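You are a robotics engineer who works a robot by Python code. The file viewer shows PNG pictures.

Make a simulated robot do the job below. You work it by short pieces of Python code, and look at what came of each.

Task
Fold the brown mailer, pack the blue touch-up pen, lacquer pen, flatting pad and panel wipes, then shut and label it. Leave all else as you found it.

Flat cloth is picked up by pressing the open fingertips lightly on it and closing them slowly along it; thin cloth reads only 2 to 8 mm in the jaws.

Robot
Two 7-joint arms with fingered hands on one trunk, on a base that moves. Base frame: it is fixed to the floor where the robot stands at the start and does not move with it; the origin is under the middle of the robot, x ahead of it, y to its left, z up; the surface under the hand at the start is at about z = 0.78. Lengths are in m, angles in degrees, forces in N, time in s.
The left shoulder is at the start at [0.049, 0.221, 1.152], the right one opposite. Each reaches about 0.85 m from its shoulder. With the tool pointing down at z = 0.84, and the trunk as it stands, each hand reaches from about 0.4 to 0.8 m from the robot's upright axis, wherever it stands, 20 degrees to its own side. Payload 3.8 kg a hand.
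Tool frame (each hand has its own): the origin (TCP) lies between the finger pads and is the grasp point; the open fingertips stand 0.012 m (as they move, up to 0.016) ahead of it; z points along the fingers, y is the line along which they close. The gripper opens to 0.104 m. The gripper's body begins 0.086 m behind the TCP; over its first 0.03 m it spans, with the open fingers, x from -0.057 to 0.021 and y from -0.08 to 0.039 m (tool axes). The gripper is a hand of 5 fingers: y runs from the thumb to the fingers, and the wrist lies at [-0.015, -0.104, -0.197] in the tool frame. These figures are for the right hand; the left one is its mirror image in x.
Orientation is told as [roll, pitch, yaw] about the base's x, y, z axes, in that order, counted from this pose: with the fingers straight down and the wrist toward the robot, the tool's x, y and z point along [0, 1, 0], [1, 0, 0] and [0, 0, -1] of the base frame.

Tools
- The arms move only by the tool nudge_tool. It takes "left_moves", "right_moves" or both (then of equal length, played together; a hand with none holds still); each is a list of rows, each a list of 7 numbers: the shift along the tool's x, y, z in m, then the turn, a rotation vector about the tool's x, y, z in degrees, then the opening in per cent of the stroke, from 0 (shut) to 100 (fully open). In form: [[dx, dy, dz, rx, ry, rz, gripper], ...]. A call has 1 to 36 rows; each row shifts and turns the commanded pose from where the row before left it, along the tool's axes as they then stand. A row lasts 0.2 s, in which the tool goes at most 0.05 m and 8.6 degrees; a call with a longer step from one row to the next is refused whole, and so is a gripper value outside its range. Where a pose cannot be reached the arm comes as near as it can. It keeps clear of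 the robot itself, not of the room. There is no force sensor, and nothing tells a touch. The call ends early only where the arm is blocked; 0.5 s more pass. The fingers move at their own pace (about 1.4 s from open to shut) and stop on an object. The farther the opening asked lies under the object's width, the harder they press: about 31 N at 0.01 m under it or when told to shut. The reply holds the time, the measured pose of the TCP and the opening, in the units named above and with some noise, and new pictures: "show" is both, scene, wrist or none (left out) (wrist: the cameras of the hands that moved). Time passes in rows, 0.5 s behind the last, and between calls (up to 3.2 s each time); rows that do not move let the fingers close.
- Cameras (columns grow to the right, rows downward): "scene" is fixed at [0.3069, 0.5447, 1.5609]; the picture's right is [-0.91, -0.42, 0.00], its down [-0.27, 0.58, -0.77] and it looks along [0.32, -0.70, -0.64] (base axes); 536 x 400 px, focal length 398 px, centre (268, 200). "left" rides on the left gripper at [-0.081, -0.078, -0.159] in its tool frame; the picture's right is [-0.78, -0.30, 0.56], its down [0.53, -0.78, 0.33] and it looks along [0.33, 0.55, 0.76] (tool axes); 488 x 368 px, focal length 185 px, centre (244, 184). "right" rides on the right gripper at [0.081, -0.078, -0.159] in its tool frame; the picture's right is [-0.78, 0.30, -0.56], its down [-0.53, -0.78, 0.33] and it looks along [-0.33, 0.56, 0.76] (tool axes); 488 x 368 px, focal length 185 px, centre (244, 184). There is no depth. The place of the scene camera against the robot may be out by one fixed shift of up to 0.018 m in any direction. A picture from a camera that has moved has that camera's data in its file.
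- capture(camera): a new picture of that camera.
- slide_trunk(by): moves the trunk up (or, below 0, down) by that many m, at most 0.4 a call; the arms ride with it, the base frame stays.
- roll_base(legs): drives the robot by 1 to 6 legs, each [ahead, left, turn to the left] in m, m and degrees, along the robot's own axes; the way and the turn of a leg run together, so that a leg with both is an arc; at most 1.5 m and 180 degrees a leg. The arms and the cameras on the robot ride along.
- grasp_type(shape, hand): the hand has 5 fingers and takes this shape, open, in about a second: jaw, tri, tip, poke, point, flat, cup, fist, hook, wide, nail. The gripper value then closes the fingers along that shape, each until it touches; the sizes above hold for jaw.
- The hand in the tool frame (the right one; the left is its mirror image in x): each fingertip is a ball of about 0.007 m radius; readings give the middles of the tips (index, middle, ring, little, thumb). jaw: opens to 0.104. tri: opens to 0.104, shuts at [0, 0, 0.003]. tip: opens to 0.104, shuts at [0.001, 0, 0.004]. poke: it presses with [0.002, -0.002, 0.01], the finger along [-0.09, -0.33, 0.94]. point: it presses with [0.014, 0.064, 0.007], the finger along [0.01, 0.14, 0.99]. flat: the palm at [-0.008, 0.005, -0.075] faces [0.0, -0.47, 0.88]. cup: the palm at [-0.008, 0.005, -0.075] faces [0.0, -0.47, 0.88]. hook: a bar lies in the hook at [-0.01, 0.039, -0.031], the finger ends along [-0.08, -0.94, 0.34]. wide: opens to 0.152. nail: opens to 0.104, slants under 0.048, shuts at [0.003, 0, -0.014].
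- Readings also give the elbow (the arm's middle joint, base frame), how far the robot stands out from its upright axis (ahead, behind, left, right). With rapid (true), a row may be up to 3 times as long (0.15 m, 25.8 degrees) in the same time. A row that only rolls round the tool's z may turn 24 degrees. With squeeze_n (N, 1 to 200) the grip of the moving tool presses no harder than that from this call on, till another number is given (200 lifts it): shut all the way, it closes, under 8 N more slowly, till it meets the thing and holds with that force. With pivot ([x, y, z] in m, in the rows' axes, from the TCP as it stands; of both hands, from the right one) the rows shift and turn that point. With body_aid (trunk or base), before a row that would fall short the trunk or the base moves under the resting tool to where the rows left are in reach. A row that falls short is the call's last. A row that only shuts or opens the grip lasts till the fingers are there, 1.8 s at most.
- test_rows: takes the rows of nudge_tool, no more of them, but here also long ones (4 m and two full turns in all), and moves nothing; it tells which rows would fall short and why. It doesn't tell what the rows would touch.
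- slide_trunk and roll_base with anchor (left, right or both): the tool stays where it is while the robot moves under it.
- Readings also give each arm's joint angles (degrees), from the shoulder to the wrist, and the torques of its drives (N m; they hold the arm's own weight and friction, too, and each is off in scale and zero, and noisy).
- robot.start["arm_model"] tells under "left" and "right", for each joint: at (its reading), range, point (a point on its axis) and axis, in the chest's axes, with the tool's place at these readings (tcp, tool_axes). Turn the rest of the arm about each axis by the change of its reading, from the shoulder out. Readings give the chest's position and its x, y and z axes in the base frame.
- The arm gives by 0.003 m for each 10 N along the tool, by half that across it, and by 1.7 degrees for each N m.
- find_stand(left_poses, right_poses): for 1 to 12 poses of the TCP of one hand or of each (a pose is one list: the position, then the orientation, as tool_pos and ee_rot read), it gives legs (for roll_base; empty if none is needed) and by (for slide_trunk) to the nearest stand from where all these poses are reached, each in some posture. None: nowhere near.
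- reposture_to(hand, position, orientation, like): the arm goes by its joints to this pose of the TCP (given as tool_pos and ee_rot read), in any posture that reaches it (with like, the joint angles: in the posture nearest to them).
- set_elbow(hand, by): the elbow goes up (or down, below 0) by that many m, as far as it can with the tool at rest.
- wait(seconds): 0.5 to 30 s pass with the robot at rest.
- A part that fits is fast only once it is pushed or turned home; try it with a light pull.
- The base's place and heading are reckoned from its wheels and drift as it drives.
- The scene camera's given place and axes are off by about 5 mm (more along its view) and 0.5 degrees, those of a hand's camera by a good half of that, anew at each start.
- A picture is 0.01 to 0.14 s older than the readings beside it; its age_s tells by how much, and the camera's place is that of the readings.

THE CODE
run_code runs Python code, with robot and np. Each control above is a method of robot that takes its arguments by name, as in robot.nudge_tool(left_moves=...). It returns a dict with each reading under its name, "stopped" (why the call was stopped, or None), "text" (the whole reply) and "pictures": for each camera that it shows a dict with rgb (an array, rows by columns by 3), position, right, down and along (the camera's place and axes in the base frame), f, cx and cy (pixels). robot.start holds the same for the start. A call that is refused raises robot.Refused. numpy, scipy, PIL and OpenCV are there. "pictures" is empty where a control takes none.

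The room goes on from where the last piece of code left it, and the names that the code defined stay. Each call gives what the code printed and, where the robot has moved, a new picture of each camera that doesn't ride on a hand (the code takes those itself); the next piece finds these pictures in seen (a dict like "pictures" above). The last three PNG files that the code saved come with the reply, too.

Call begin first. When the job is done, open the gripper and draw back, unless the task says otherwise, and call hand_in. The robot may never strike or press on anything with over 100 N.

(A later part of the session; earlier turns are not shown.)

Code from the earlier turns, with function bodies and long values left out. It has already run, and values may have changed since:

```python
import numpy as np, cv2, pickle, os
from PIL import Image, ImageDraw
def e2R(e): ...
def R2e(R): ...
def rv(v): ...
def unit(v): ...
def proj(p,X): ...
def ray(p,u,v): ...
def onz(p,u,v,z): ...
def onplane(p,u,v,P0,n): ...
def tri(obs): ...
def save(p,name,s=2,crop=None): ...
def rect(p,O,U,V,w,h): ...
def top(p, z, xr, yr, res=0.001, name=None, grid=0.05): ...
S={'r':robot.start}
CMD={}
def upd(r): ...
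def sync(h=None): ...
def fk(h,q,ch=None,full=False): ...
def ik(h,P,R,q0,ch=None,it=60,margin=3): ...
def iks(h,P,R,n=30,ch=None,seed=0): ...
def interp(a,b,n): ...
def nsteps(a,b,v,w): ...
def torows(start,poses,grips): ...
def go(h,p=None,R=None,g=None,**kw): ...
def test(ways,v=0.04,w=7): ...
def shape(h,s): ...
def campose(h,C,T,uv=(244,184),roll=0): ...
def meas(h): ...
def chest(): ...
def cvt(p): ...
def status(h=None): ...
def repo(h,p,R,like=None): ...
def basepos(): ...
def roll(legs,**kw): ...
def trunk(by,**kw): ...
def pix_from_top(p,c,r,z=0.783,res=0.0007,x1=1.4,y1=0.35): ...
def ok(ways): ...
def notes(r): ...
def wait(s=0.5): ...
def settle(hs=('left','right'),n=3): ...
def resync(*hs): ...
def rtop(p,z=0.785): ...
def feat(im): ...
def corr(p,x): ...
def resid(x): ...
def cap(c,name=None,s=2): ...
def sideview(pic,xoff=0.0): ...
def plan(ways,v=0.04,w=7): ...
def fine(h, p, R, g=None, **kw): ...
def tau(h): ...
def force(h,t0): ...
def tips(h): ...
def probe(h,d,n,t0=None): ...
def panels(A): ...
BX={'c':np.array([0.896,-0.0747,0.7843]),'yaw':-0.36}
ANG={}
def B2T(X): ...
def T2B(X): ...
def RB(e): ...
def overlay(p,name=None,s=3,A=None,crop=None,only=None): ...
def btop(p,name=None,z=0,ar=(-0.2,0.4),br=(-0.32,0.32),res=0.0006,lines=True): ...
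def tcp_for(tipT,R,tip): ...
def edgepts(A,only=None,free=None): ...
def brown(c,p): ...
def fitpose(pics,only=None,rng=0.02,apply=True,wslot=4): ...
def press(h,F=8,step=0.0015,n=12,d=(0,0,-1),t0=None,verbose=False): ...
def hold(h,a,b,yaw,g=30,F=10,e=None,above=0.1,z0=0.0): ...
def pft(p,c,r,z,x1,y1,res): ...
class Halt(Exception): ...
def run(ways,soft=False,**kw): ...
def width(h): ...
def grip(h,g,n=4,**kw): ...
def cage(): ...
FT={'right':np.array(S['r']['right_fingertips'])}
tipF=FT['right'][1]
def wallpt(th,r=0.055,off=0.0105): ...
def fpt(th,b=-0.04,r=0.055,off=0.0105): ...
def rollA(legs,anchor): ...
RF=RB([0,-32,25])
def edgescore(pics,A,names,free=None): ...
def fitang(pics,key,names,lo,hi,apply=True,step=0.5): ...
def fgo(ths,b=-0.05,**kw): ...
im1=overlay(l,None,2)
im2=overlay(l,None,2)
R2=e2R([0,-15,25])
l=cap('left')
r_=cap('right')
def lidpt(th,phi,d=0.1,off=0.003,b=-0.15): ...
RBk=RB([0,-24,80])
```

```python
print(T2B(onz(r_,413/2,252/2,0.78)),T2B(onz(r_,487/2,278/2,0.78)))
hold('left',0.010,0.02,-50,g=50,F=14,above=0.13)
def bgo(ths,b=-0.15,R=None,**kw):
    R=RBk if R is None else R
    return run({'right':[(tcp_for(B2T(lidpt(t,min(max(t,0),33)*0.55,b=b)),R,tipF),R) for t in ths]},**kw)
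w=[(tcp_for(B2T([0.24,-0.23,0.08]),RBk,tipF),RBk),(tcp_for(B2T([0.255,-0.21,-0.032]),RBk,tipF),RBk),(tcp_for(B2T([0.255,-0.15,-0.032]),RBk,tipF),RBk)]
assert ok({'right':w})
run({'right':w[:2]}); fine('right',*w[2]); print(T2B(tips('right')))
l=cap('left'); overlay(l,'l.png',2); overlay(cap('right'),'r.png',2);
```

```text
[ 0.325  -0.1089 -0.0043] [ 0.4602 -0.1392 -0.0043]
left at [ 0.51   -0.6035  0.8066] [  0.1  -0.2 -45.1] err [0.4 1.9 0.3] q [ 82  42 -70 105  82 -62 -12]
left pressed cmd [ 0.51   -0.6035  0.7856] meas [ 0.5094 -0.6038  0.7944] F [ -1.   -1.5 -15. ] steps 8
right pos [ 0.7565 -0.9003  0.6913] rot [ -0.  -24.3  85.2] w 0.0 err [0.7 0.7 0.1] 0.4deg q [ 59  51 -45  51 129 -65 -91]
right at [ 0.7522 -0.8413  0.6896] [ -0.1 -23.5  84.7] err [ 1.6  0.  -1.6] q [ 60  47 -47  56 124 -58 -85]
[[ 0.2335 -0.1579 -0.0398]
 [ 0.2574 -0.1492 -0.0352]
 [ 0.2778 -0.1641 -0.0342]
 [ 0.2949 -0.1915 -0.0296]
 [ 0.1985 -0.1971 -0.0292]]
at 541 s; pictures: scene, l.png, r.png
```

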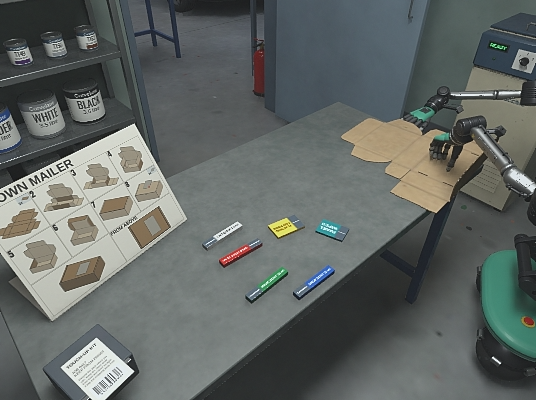

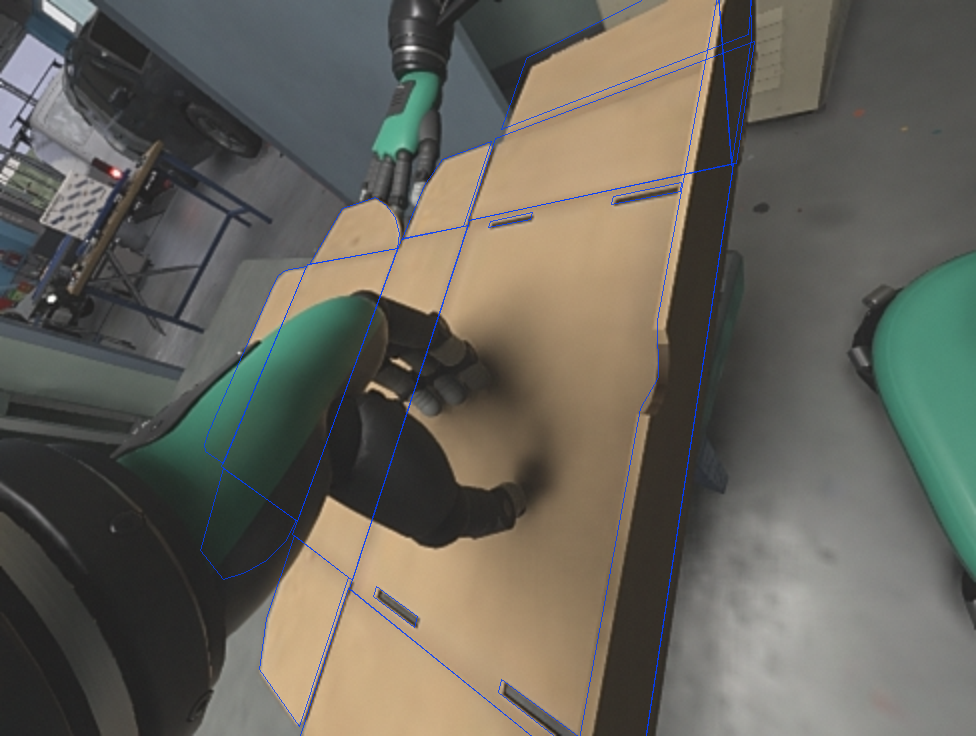

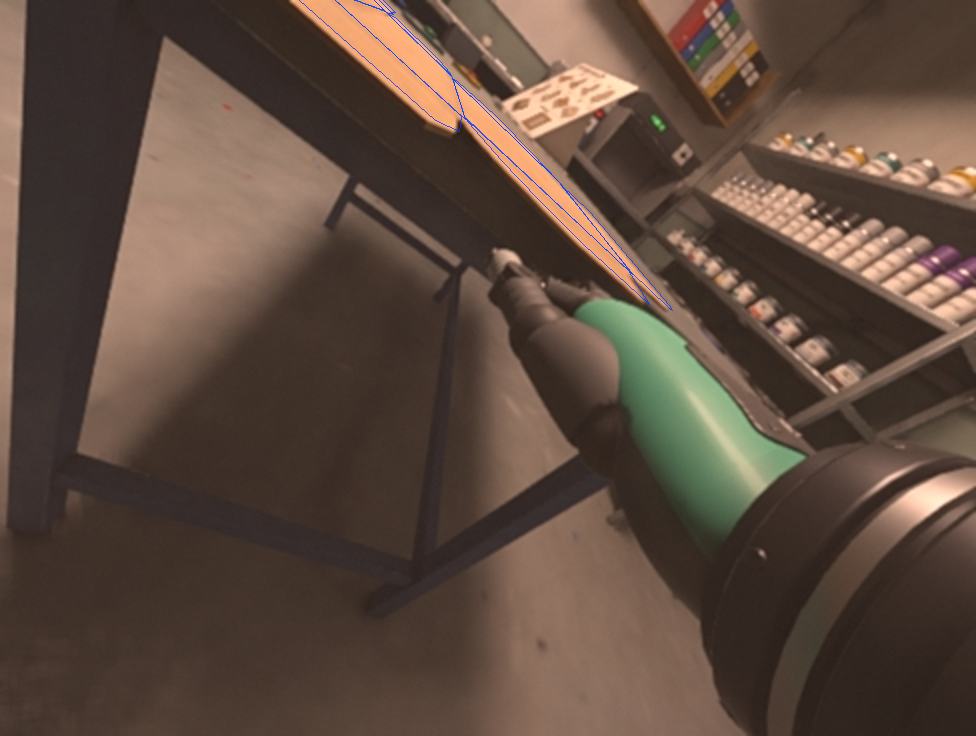

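```python
def bpose(t,b=-0.14,R=None,d=0.1,k=0.55):
    R=RBk if R is None else R
    phi=min(max(t,0),33)*k; u=np.radians(t+phi); n=np.array([-np.sin(u),0,np.cos(u)])
    rel=(FT['right'][:3]-tipF)@R.T@rv([0,0,BX['yaw']])
    X=np.array(lidpt(t,phi,d=d,b=b))-n*max(rel@n)
    return (tcp_for(B2T(X),R,tipF),R)
run({'right':[bpose(0,-0.15),bpose(8,-0.145),bpose(15),bpose(25),bpose(35)]},v=0.012)
l=cap('left'); r_=cap('right'); s_=cap('scene'); pp=[('left',l),('right',r_),('scene',s_)]
fitang(pp,'B',['eB'],10,60); fitang(pp,'lid',['tuck','dL'],0,50); fitang(pp,'dR',['dR'],0,50)
overlay(l,'l.png',2); overlay(r_,'r.png',2); overlay(s_,'s.png',6,crop=(330,70,536,230));
```

```text
right pos [ 0.7128 -0.834   0.8354] rot [ -0.2 -24.2  84.9] w 0.0963 err [-0.2  0.5 -0.3] 0.3deg q [ 64  64 -47  84 124 -55 -63]
B [(40.5, 2.52), (58.5, 0.83)]
lid [(9.5, 1.97), (18.0, 0.95), (19.0, 0.95)]
dR [(19.0, 2.79), (24.5, 2.25), (14.5, 2.2)]
at 545 s; pictures: scene, l.png, r.png, s.png
```

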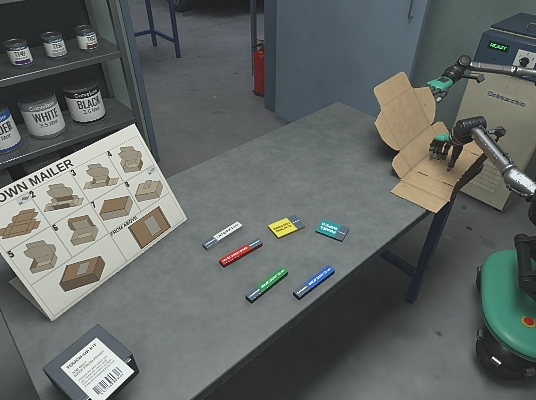

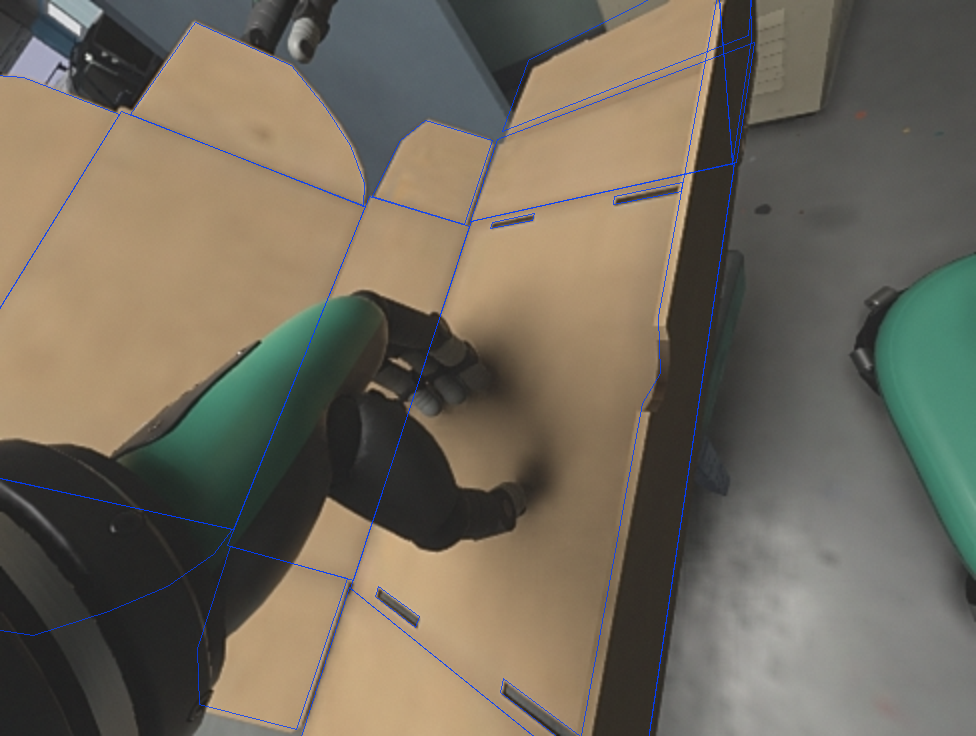

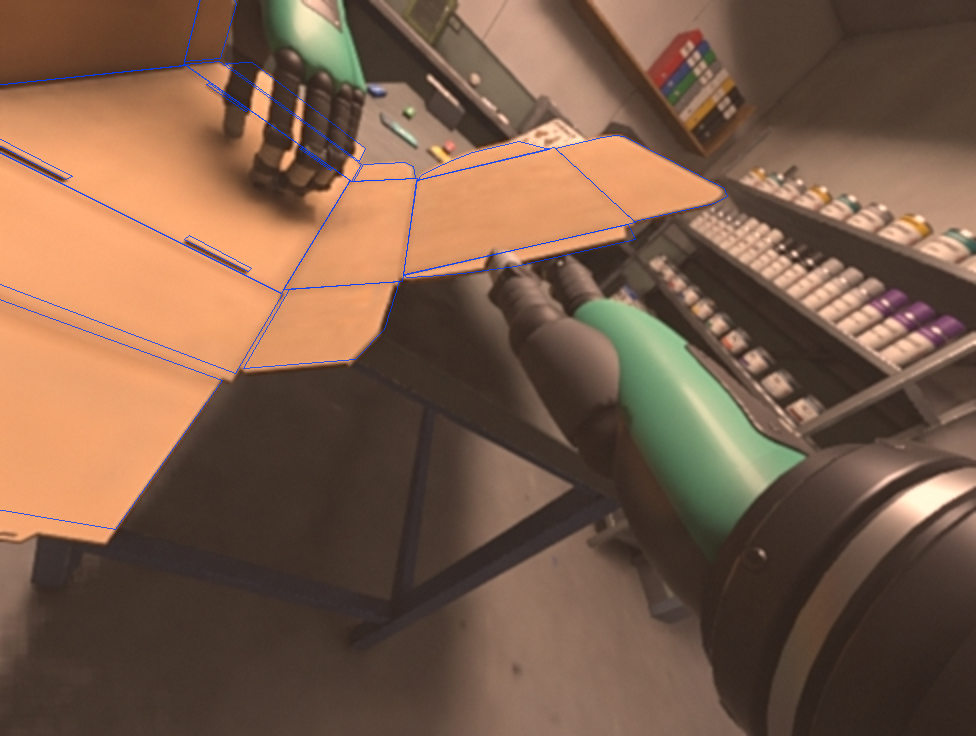

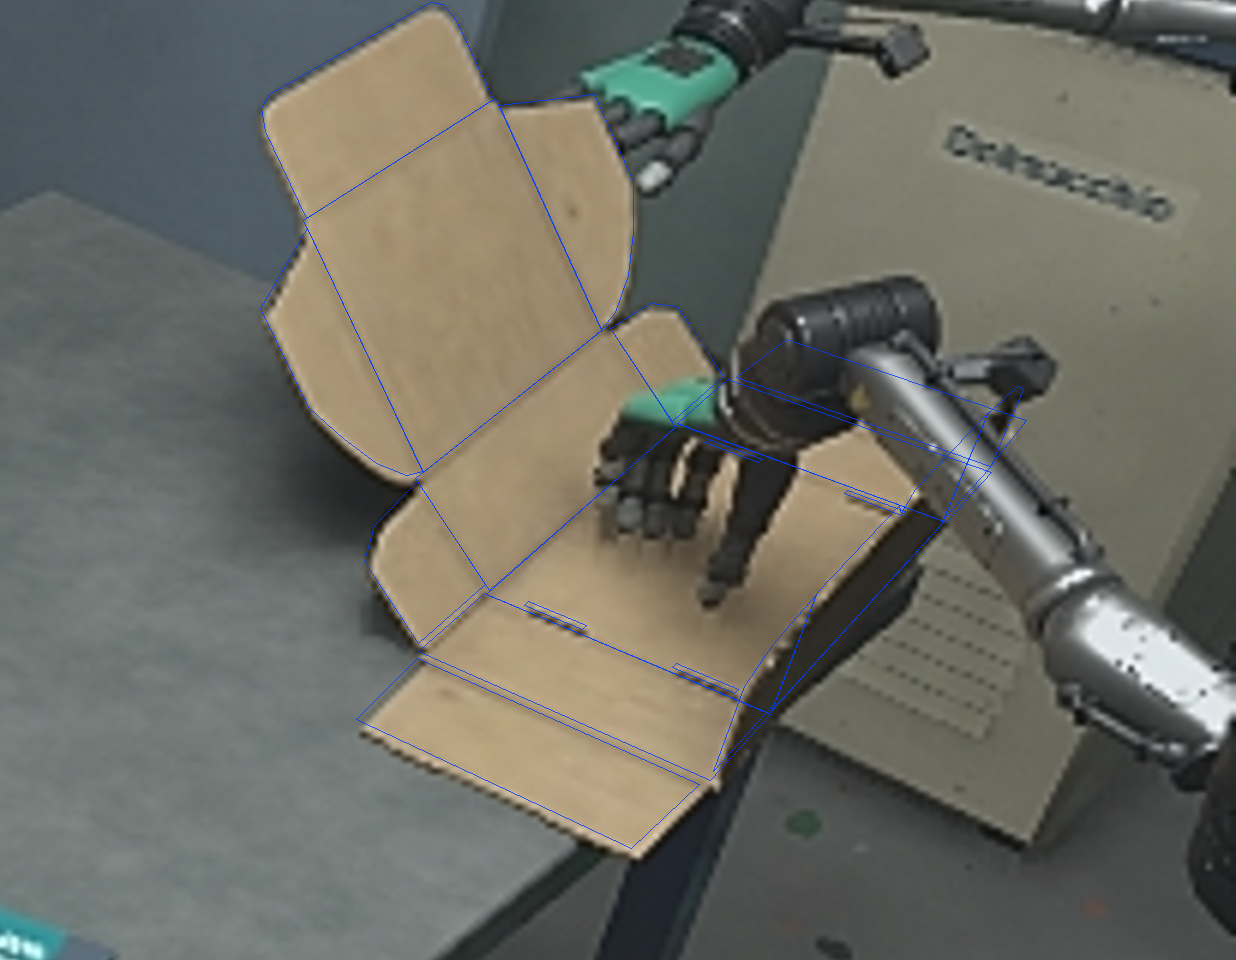

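```python
run({'right':[bpose(t) for t in [45,55,65,75,80]]},v=0.012)
l=cap('left'); r_=cap('right'); s_=cap('scene'); pp=[('left',l),('right',r_),('scene',s_)]
fitang(pp,'B',['eB'],50,110); fitang(pp,'lid',['tuck','dL'],0,50); fitang(pp,'dR',['dR'],0,50)
overlay(r_,'r.png',2); 
run({'right':[bpose(t) for t in [70,60,50,40,30,22]]},v=0.015)
l=cap('left'); r_=cap('right'); s_=cap('scene'); pp=[('left',l),('right',r_),('scene',s_)]
fitang(pp,'B',['eB'],10,80); fitang(pp,'lid',['tuck','dL'],-20,30); fitang(pp,'dR',['dR'],-10,50); fitang(pp,'F',['F','eF'],70,100)
overlay(l,'l.png',2); overlay(s_,'s.png',6,crop=(330,50,536,230));
```

```text
right pos [ 0.6    -0.8447  0.9008] rot [  0.  -24.4  84.7] w 0.0002 err [-1.  -0.5  0. ] 0.5deg q [ 57  87 -42 115 132 -43 -53]
B [(86.5, 2.14), (104.0, 1.0), (102.0, 1.0)]
lid [(5.5, 1.67), (46.0, 0.82), (44.5, 0.81)]
dR [(16.0, 1.74), (13.5, 1.68), (26.5, 1.11)]
right pos [ 0.7347 -0.8323  0.7992] rot [ -0.2 -24.4  85.1] w 0.0962 err [-1.2  0.2  1.5] 0.4deg q [ 63  58 -46  75 123 -57 -68]
B [(45.0, 2.42), (34.0, 1.34), (25.5, 1.03)]
lid [(-0.5, 1.87), (4.0, 1.14), (-10.0, 0.86)]
dR [(5.5, 2.88), (10.5, 1.81), (39.0, 1.11)]
F [(87.5, 1.23), (80.0, 0.69), (97.0, 0.66)]
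at 552 s; pictures: scene, r.png, l.png, s.png
```

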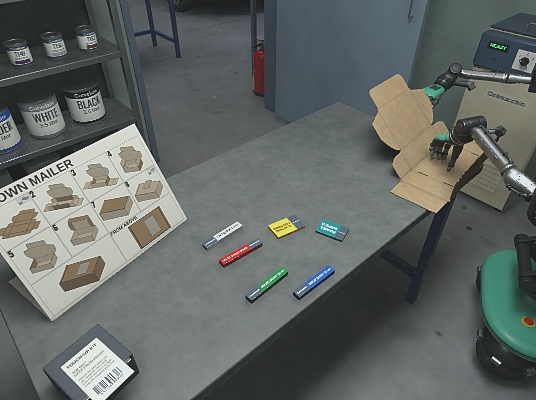

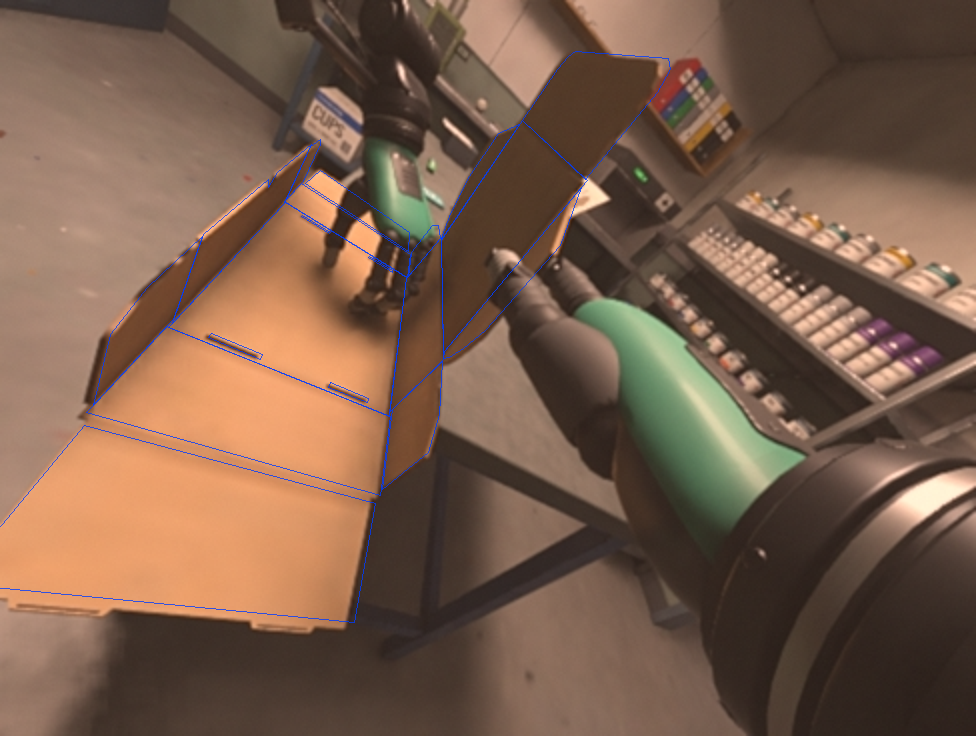

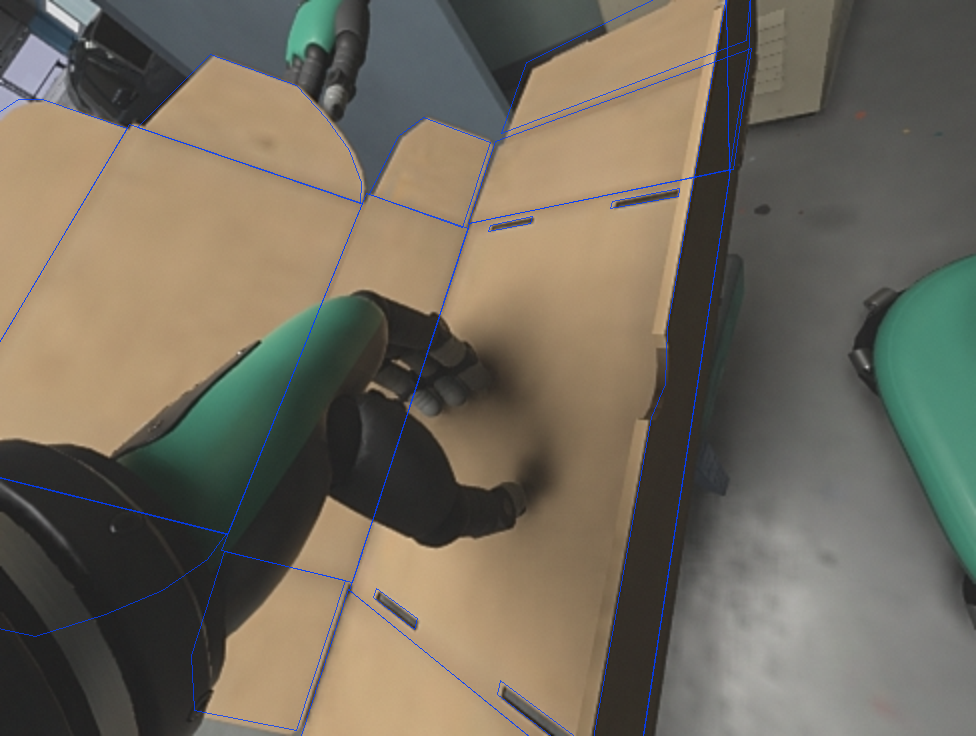

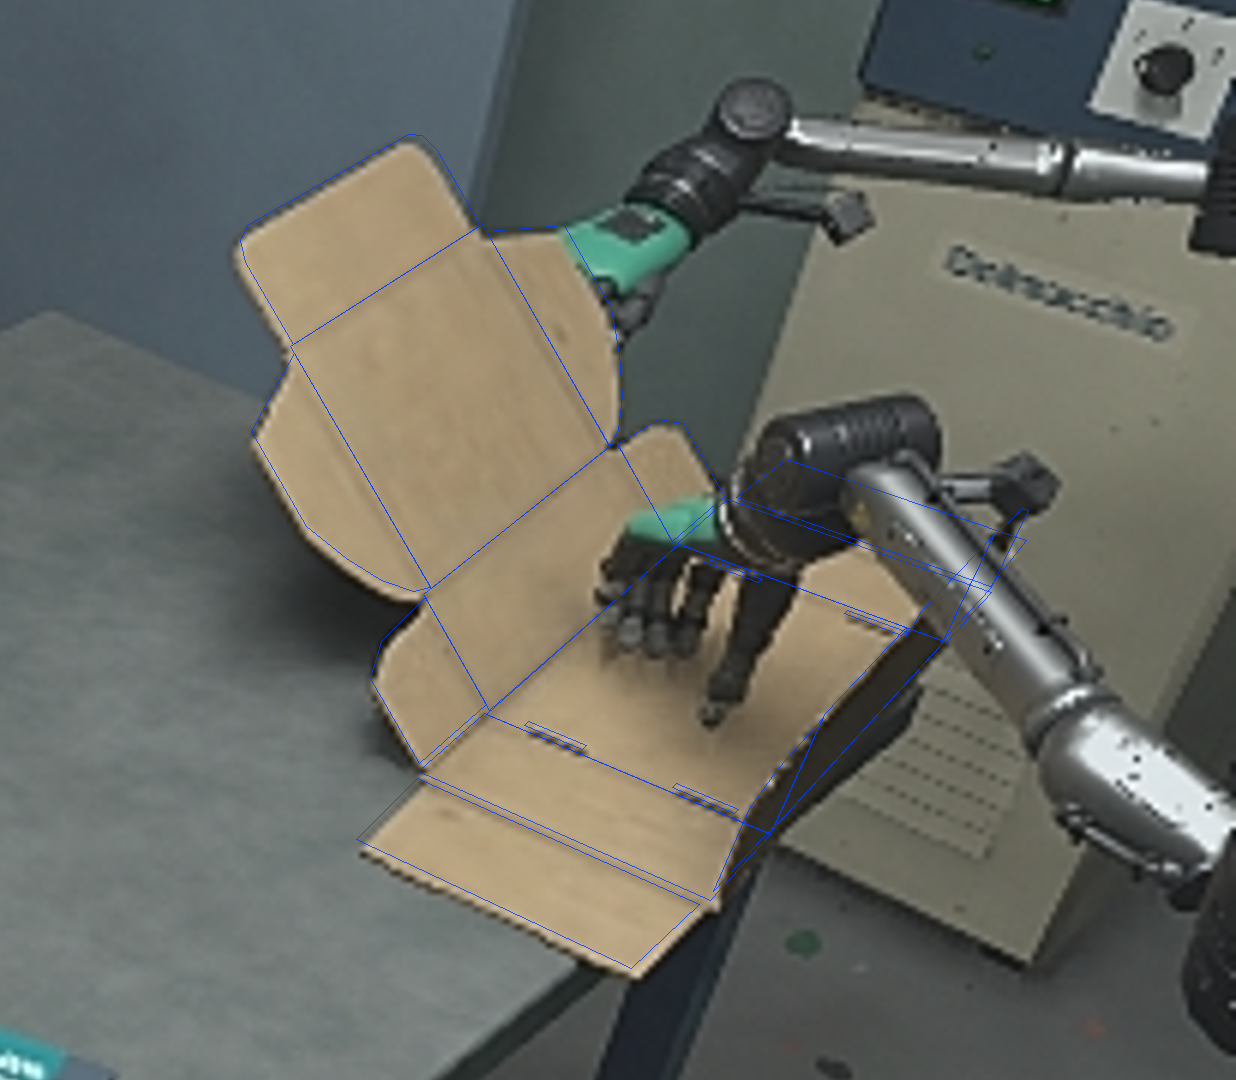

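```python
def lift(h,dz=0.1):
    go(h,CMD[h][0]+[0,0,0.025],v=0.012,quiet=True); wait(); sync(h); go(h,CMD[h][0]+[0,0,dz-0.02],quiet=True)
lift('left',0.12)
hold('left',0.0,0.245,-40,g=75,F=18,above=0.12)
def bpose2(t):
    R=RB([0,-24+20*np.clip((t-80)/50,0,1),80+30*np.clip((t-80)/50,0,1)])
    phi=np.clip((t-40)/40,0,1)*8; u=np.radians(t+phi); n=np.array([-np.sin(u),0,np.cos(u)])
    rel=(FT['right'][:3]-tipF)@R.T@rv([0,0,BX['yaw']])
    X=np.array(lidpt(t,phi,d=0.178,off=0.0105,b=-0.08))-n*max(rel@n)
    return (tcp_for(B2T(X),R,tipF),R)
w=[bpose2(t) for t in [30,40,60,80,100,120,135]]
q=S['r']['right_joint angles']
for x in w: q,e=ik('right',*x,q); print(np.round(T2B(x[0]+x[1]@tipF),3),np.round(q),round(e,4))
print(T2B(tips('right'))[1]); print(ok({'right':w}))
l=cap('left'); fitpose([('left',l)],rng=0.006,only=['iL']); overlay(l,'l.png',2);
```

```text
left at [ 0.4808 -0.3811  0.8056] [  0.    0.  -34.9] err [ 0.7  1.  -0.7] q [ 79  59 -61  90  98 -65 -37]
left pressed cmd [ 0.4808 -0.3811  0.7806] meas [ 0.4805 -0.3826  0.7942] F [  1.8  -1.1 -18.7] steps 10
[ 0.31  -0.08   0.111] [ 81.  38. -50.  47. 115. -66. -70.] 0.0001
[ 0.29  -0.08   0.147] [ 81.  44. -50.  59. 114. -64. -61.] 0.0002
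[ 0.223 -0.08   0.213] [ 80.  56. -48.  84. 114. -61. -45.] 0.0
[ 0.133 -0.08   0.252] [ 77.  69. -46. 107. 114. -55. -31.] 0.0
[ 0.042 -0.08   0.254] [ 82.  71. -44. 114. 119. -68. -31.] 0.0001
[-0.048 -0.08   0.221] [ 83.  71. -45. 122. 121. -75. -32.] 0.0001
[-0.103 -0.08   0.176] [ 80.  72. -47. 130. 118. -74. -33.] 0.0
[ 0.2406 -0.1385  0.0754]
True
fit [ 0.5002 -0.627   0.7843] 5.07 shift [-1.  -0.9  0.1] score 58/58
at 566 s; pictures: scene, l.png
```

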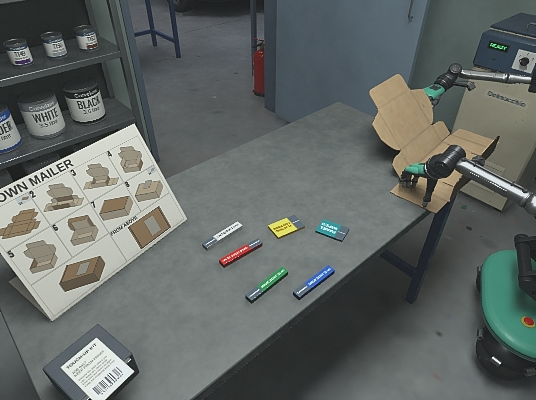

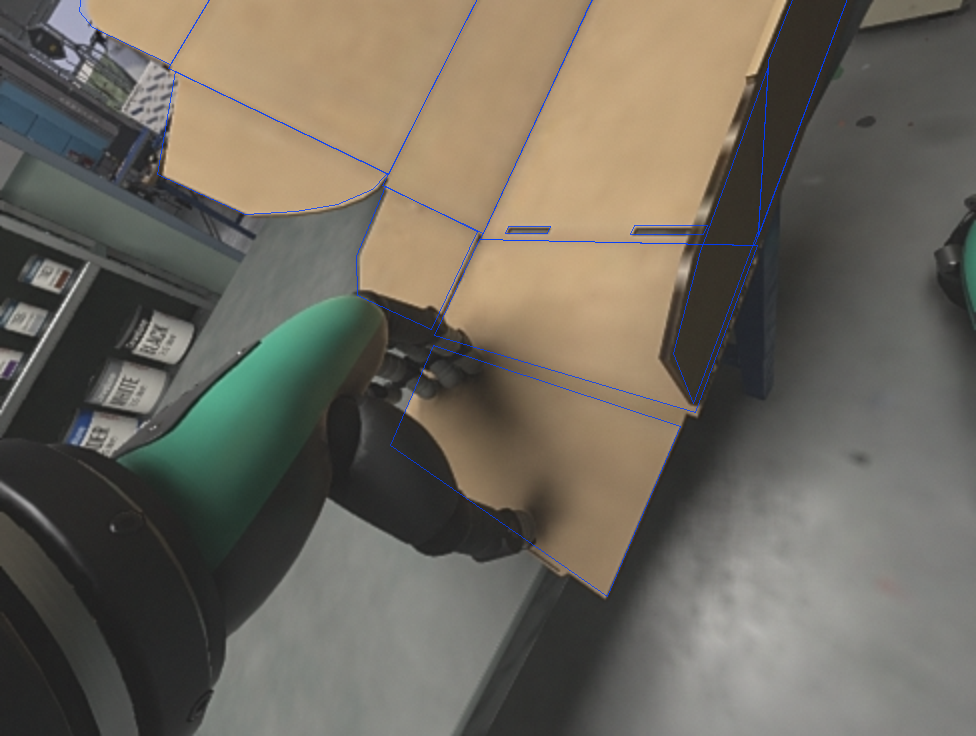

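```python
def look(keys=(),pose=None,show=('left','right'),rngp=0.008):
    global l,r_,s_,pp
    l=cap('left'); r_=cap('right'); s_=cap('scene'); pp=[('left',l),('right',r_)]
    if pose: fitpose(pp,rng=rngp,only=pose)
    for k,names,lo,hi in keys: fitang(pp,k,names,lo,hi)
    for c in show:
        if c=='scene': overlay(s_,'s.png',5,crop=(300,30,536,240))
        else: overlay(l if c=='left' else r_,c[0]+'.png',2)
run({'right':[bpose2(t) for t in [30,40,50,60,70,80,90,100,110]]},v=0.015)
look([('B',['eB'],80,130),('lid',['tuck','dL'],-10,40)],['iL'],('left','right','scene'))
```

```text
right pos [ 0.5143 -0.8054  0.9844] rot [  0.  -12.5 102.9] w 0.0962 err [-1.8  1.  -0.2] 0.5deg q [ 83  72 -45 118 121 -72 -32]
fit [ 0.4997 -0.6256  0.7843] 5.26 shift [-0.5  1.4  0.2] score 64/58
B [(111.0, 0.87), (109.5, 0.87), (85.0, 0.49)]
lid [(25.0, 0.76), (22.0, 0.73), (20.0, 0.71)]
at 574 s; pictures: scene, l.png, r.png, s.png
```

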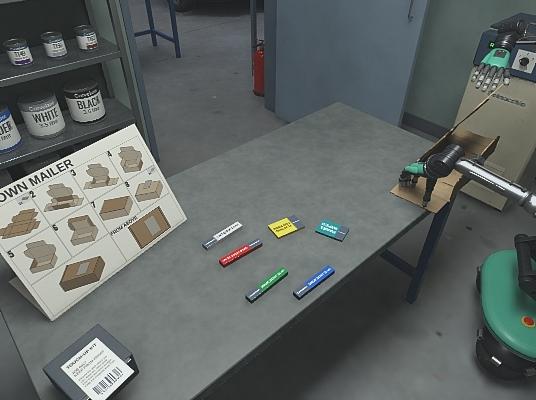

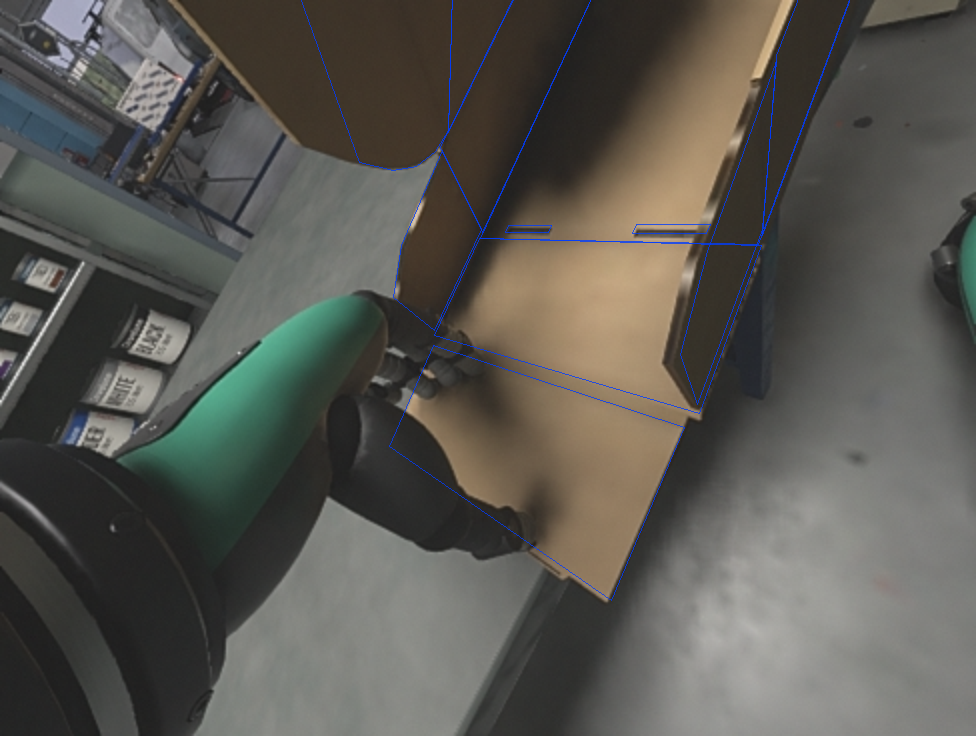

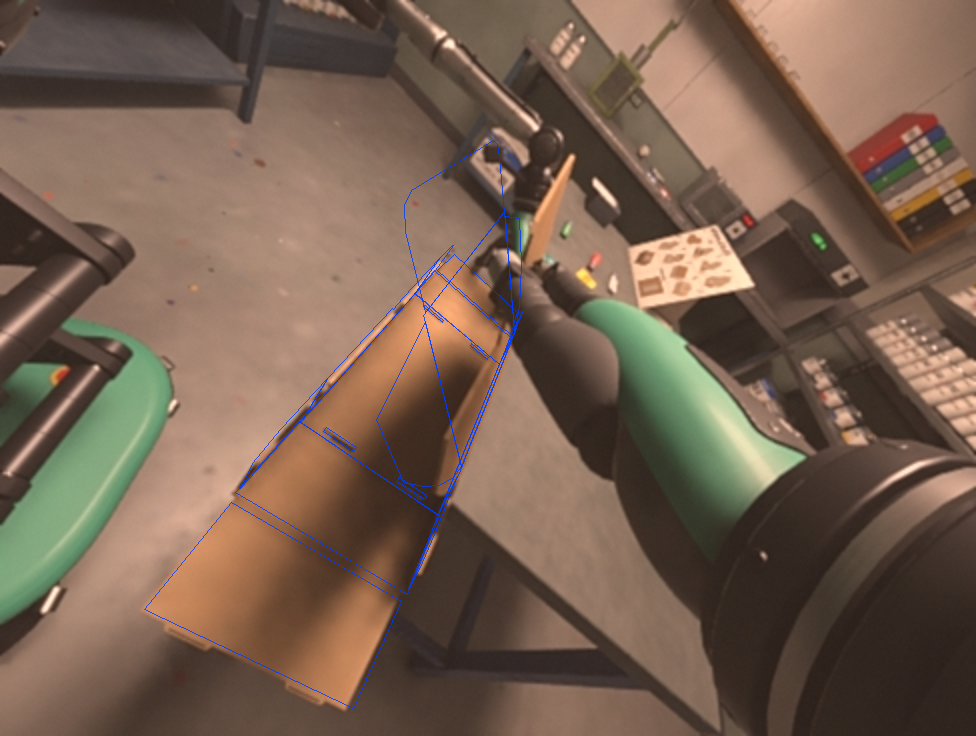

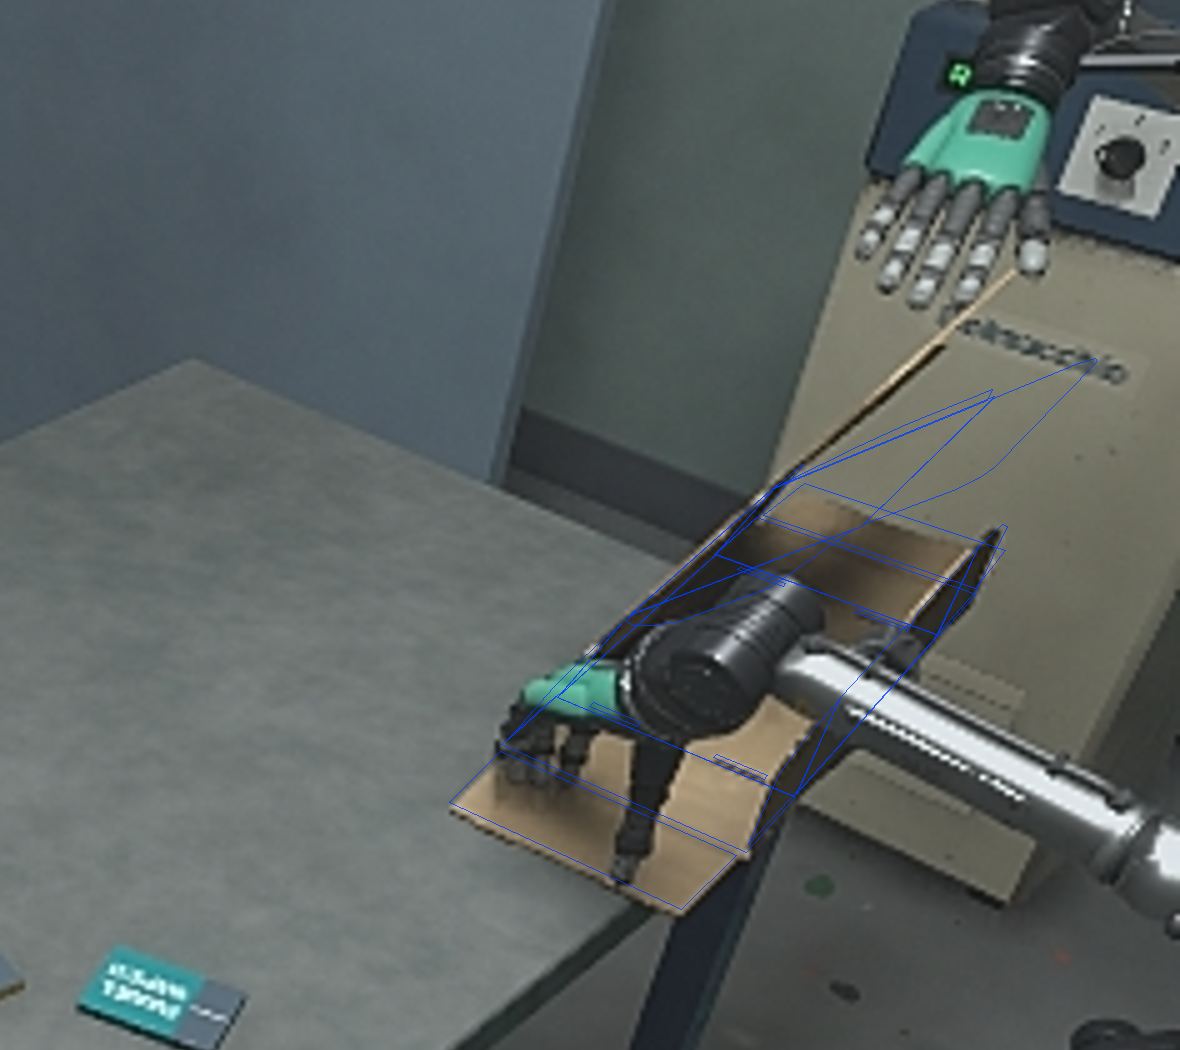

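```python
run({'right':[bpose2(t) for t in [117,124,130]]},v=0.01); wait(1)
look([('B',['eB'],110,145),('lid',['tuck','dL'],0,18)],['iL'],())
im=overlay(l,None,2)
run({'right':[bpose2(t) for t in [120,110,100,90,80,72]]},v=0.015)
look([('B',['eB'],70,110),('lid',['tuck','dL'],-10,15),('dR',['dR'],-10,30)],['iL'],('right','scene'))
Image.fromarray(np.hstack([im,overlay(l,None,2)])).save('l.png')
```

```text
right pos [ 0.4551 -0.8118  0.9514] rot [ -0.2  -4.3 115.1] w 0.0 err [-1.3  0.1  1.8] 0.4deg q [ 83  70 -48 126 120 -77 -34]
fit [ 0.4983 -0.6243  0.7843] 4.77 shift [-1.5  1.3 -0.5] score 45/58
B [(127.5, 0.99), (129.5, 0.9), (117.0, 0.66)]
lid [(9.0, 0.87), (4.5, 0.65), (15.5, 0.45)]
right pos [ 0.6553 -0.7764  0.9641] rot [  0.  -24.2  84.8] w 0.0 err [-2.5  1.   0.6] 0.2deg q [ 80  65 -49  99 115 -56 -35]
fit [ 0.4988 -0.6256  0.7843] 4.9 shift [ 0.5 -1.3  0.1] score 101/58
B [(92.0, 1.04), (97.5, 0.6), (98.5, 0.58)]
lid [(0.0, 0.68), (-1.5, 0.68), (7.5, 0.61)]
dR [(4.5, 0.42), (17.0, 0.26), (18.0, 0.25)]
at 582 s; pictures: scene, r.png, s.png, l.png
```

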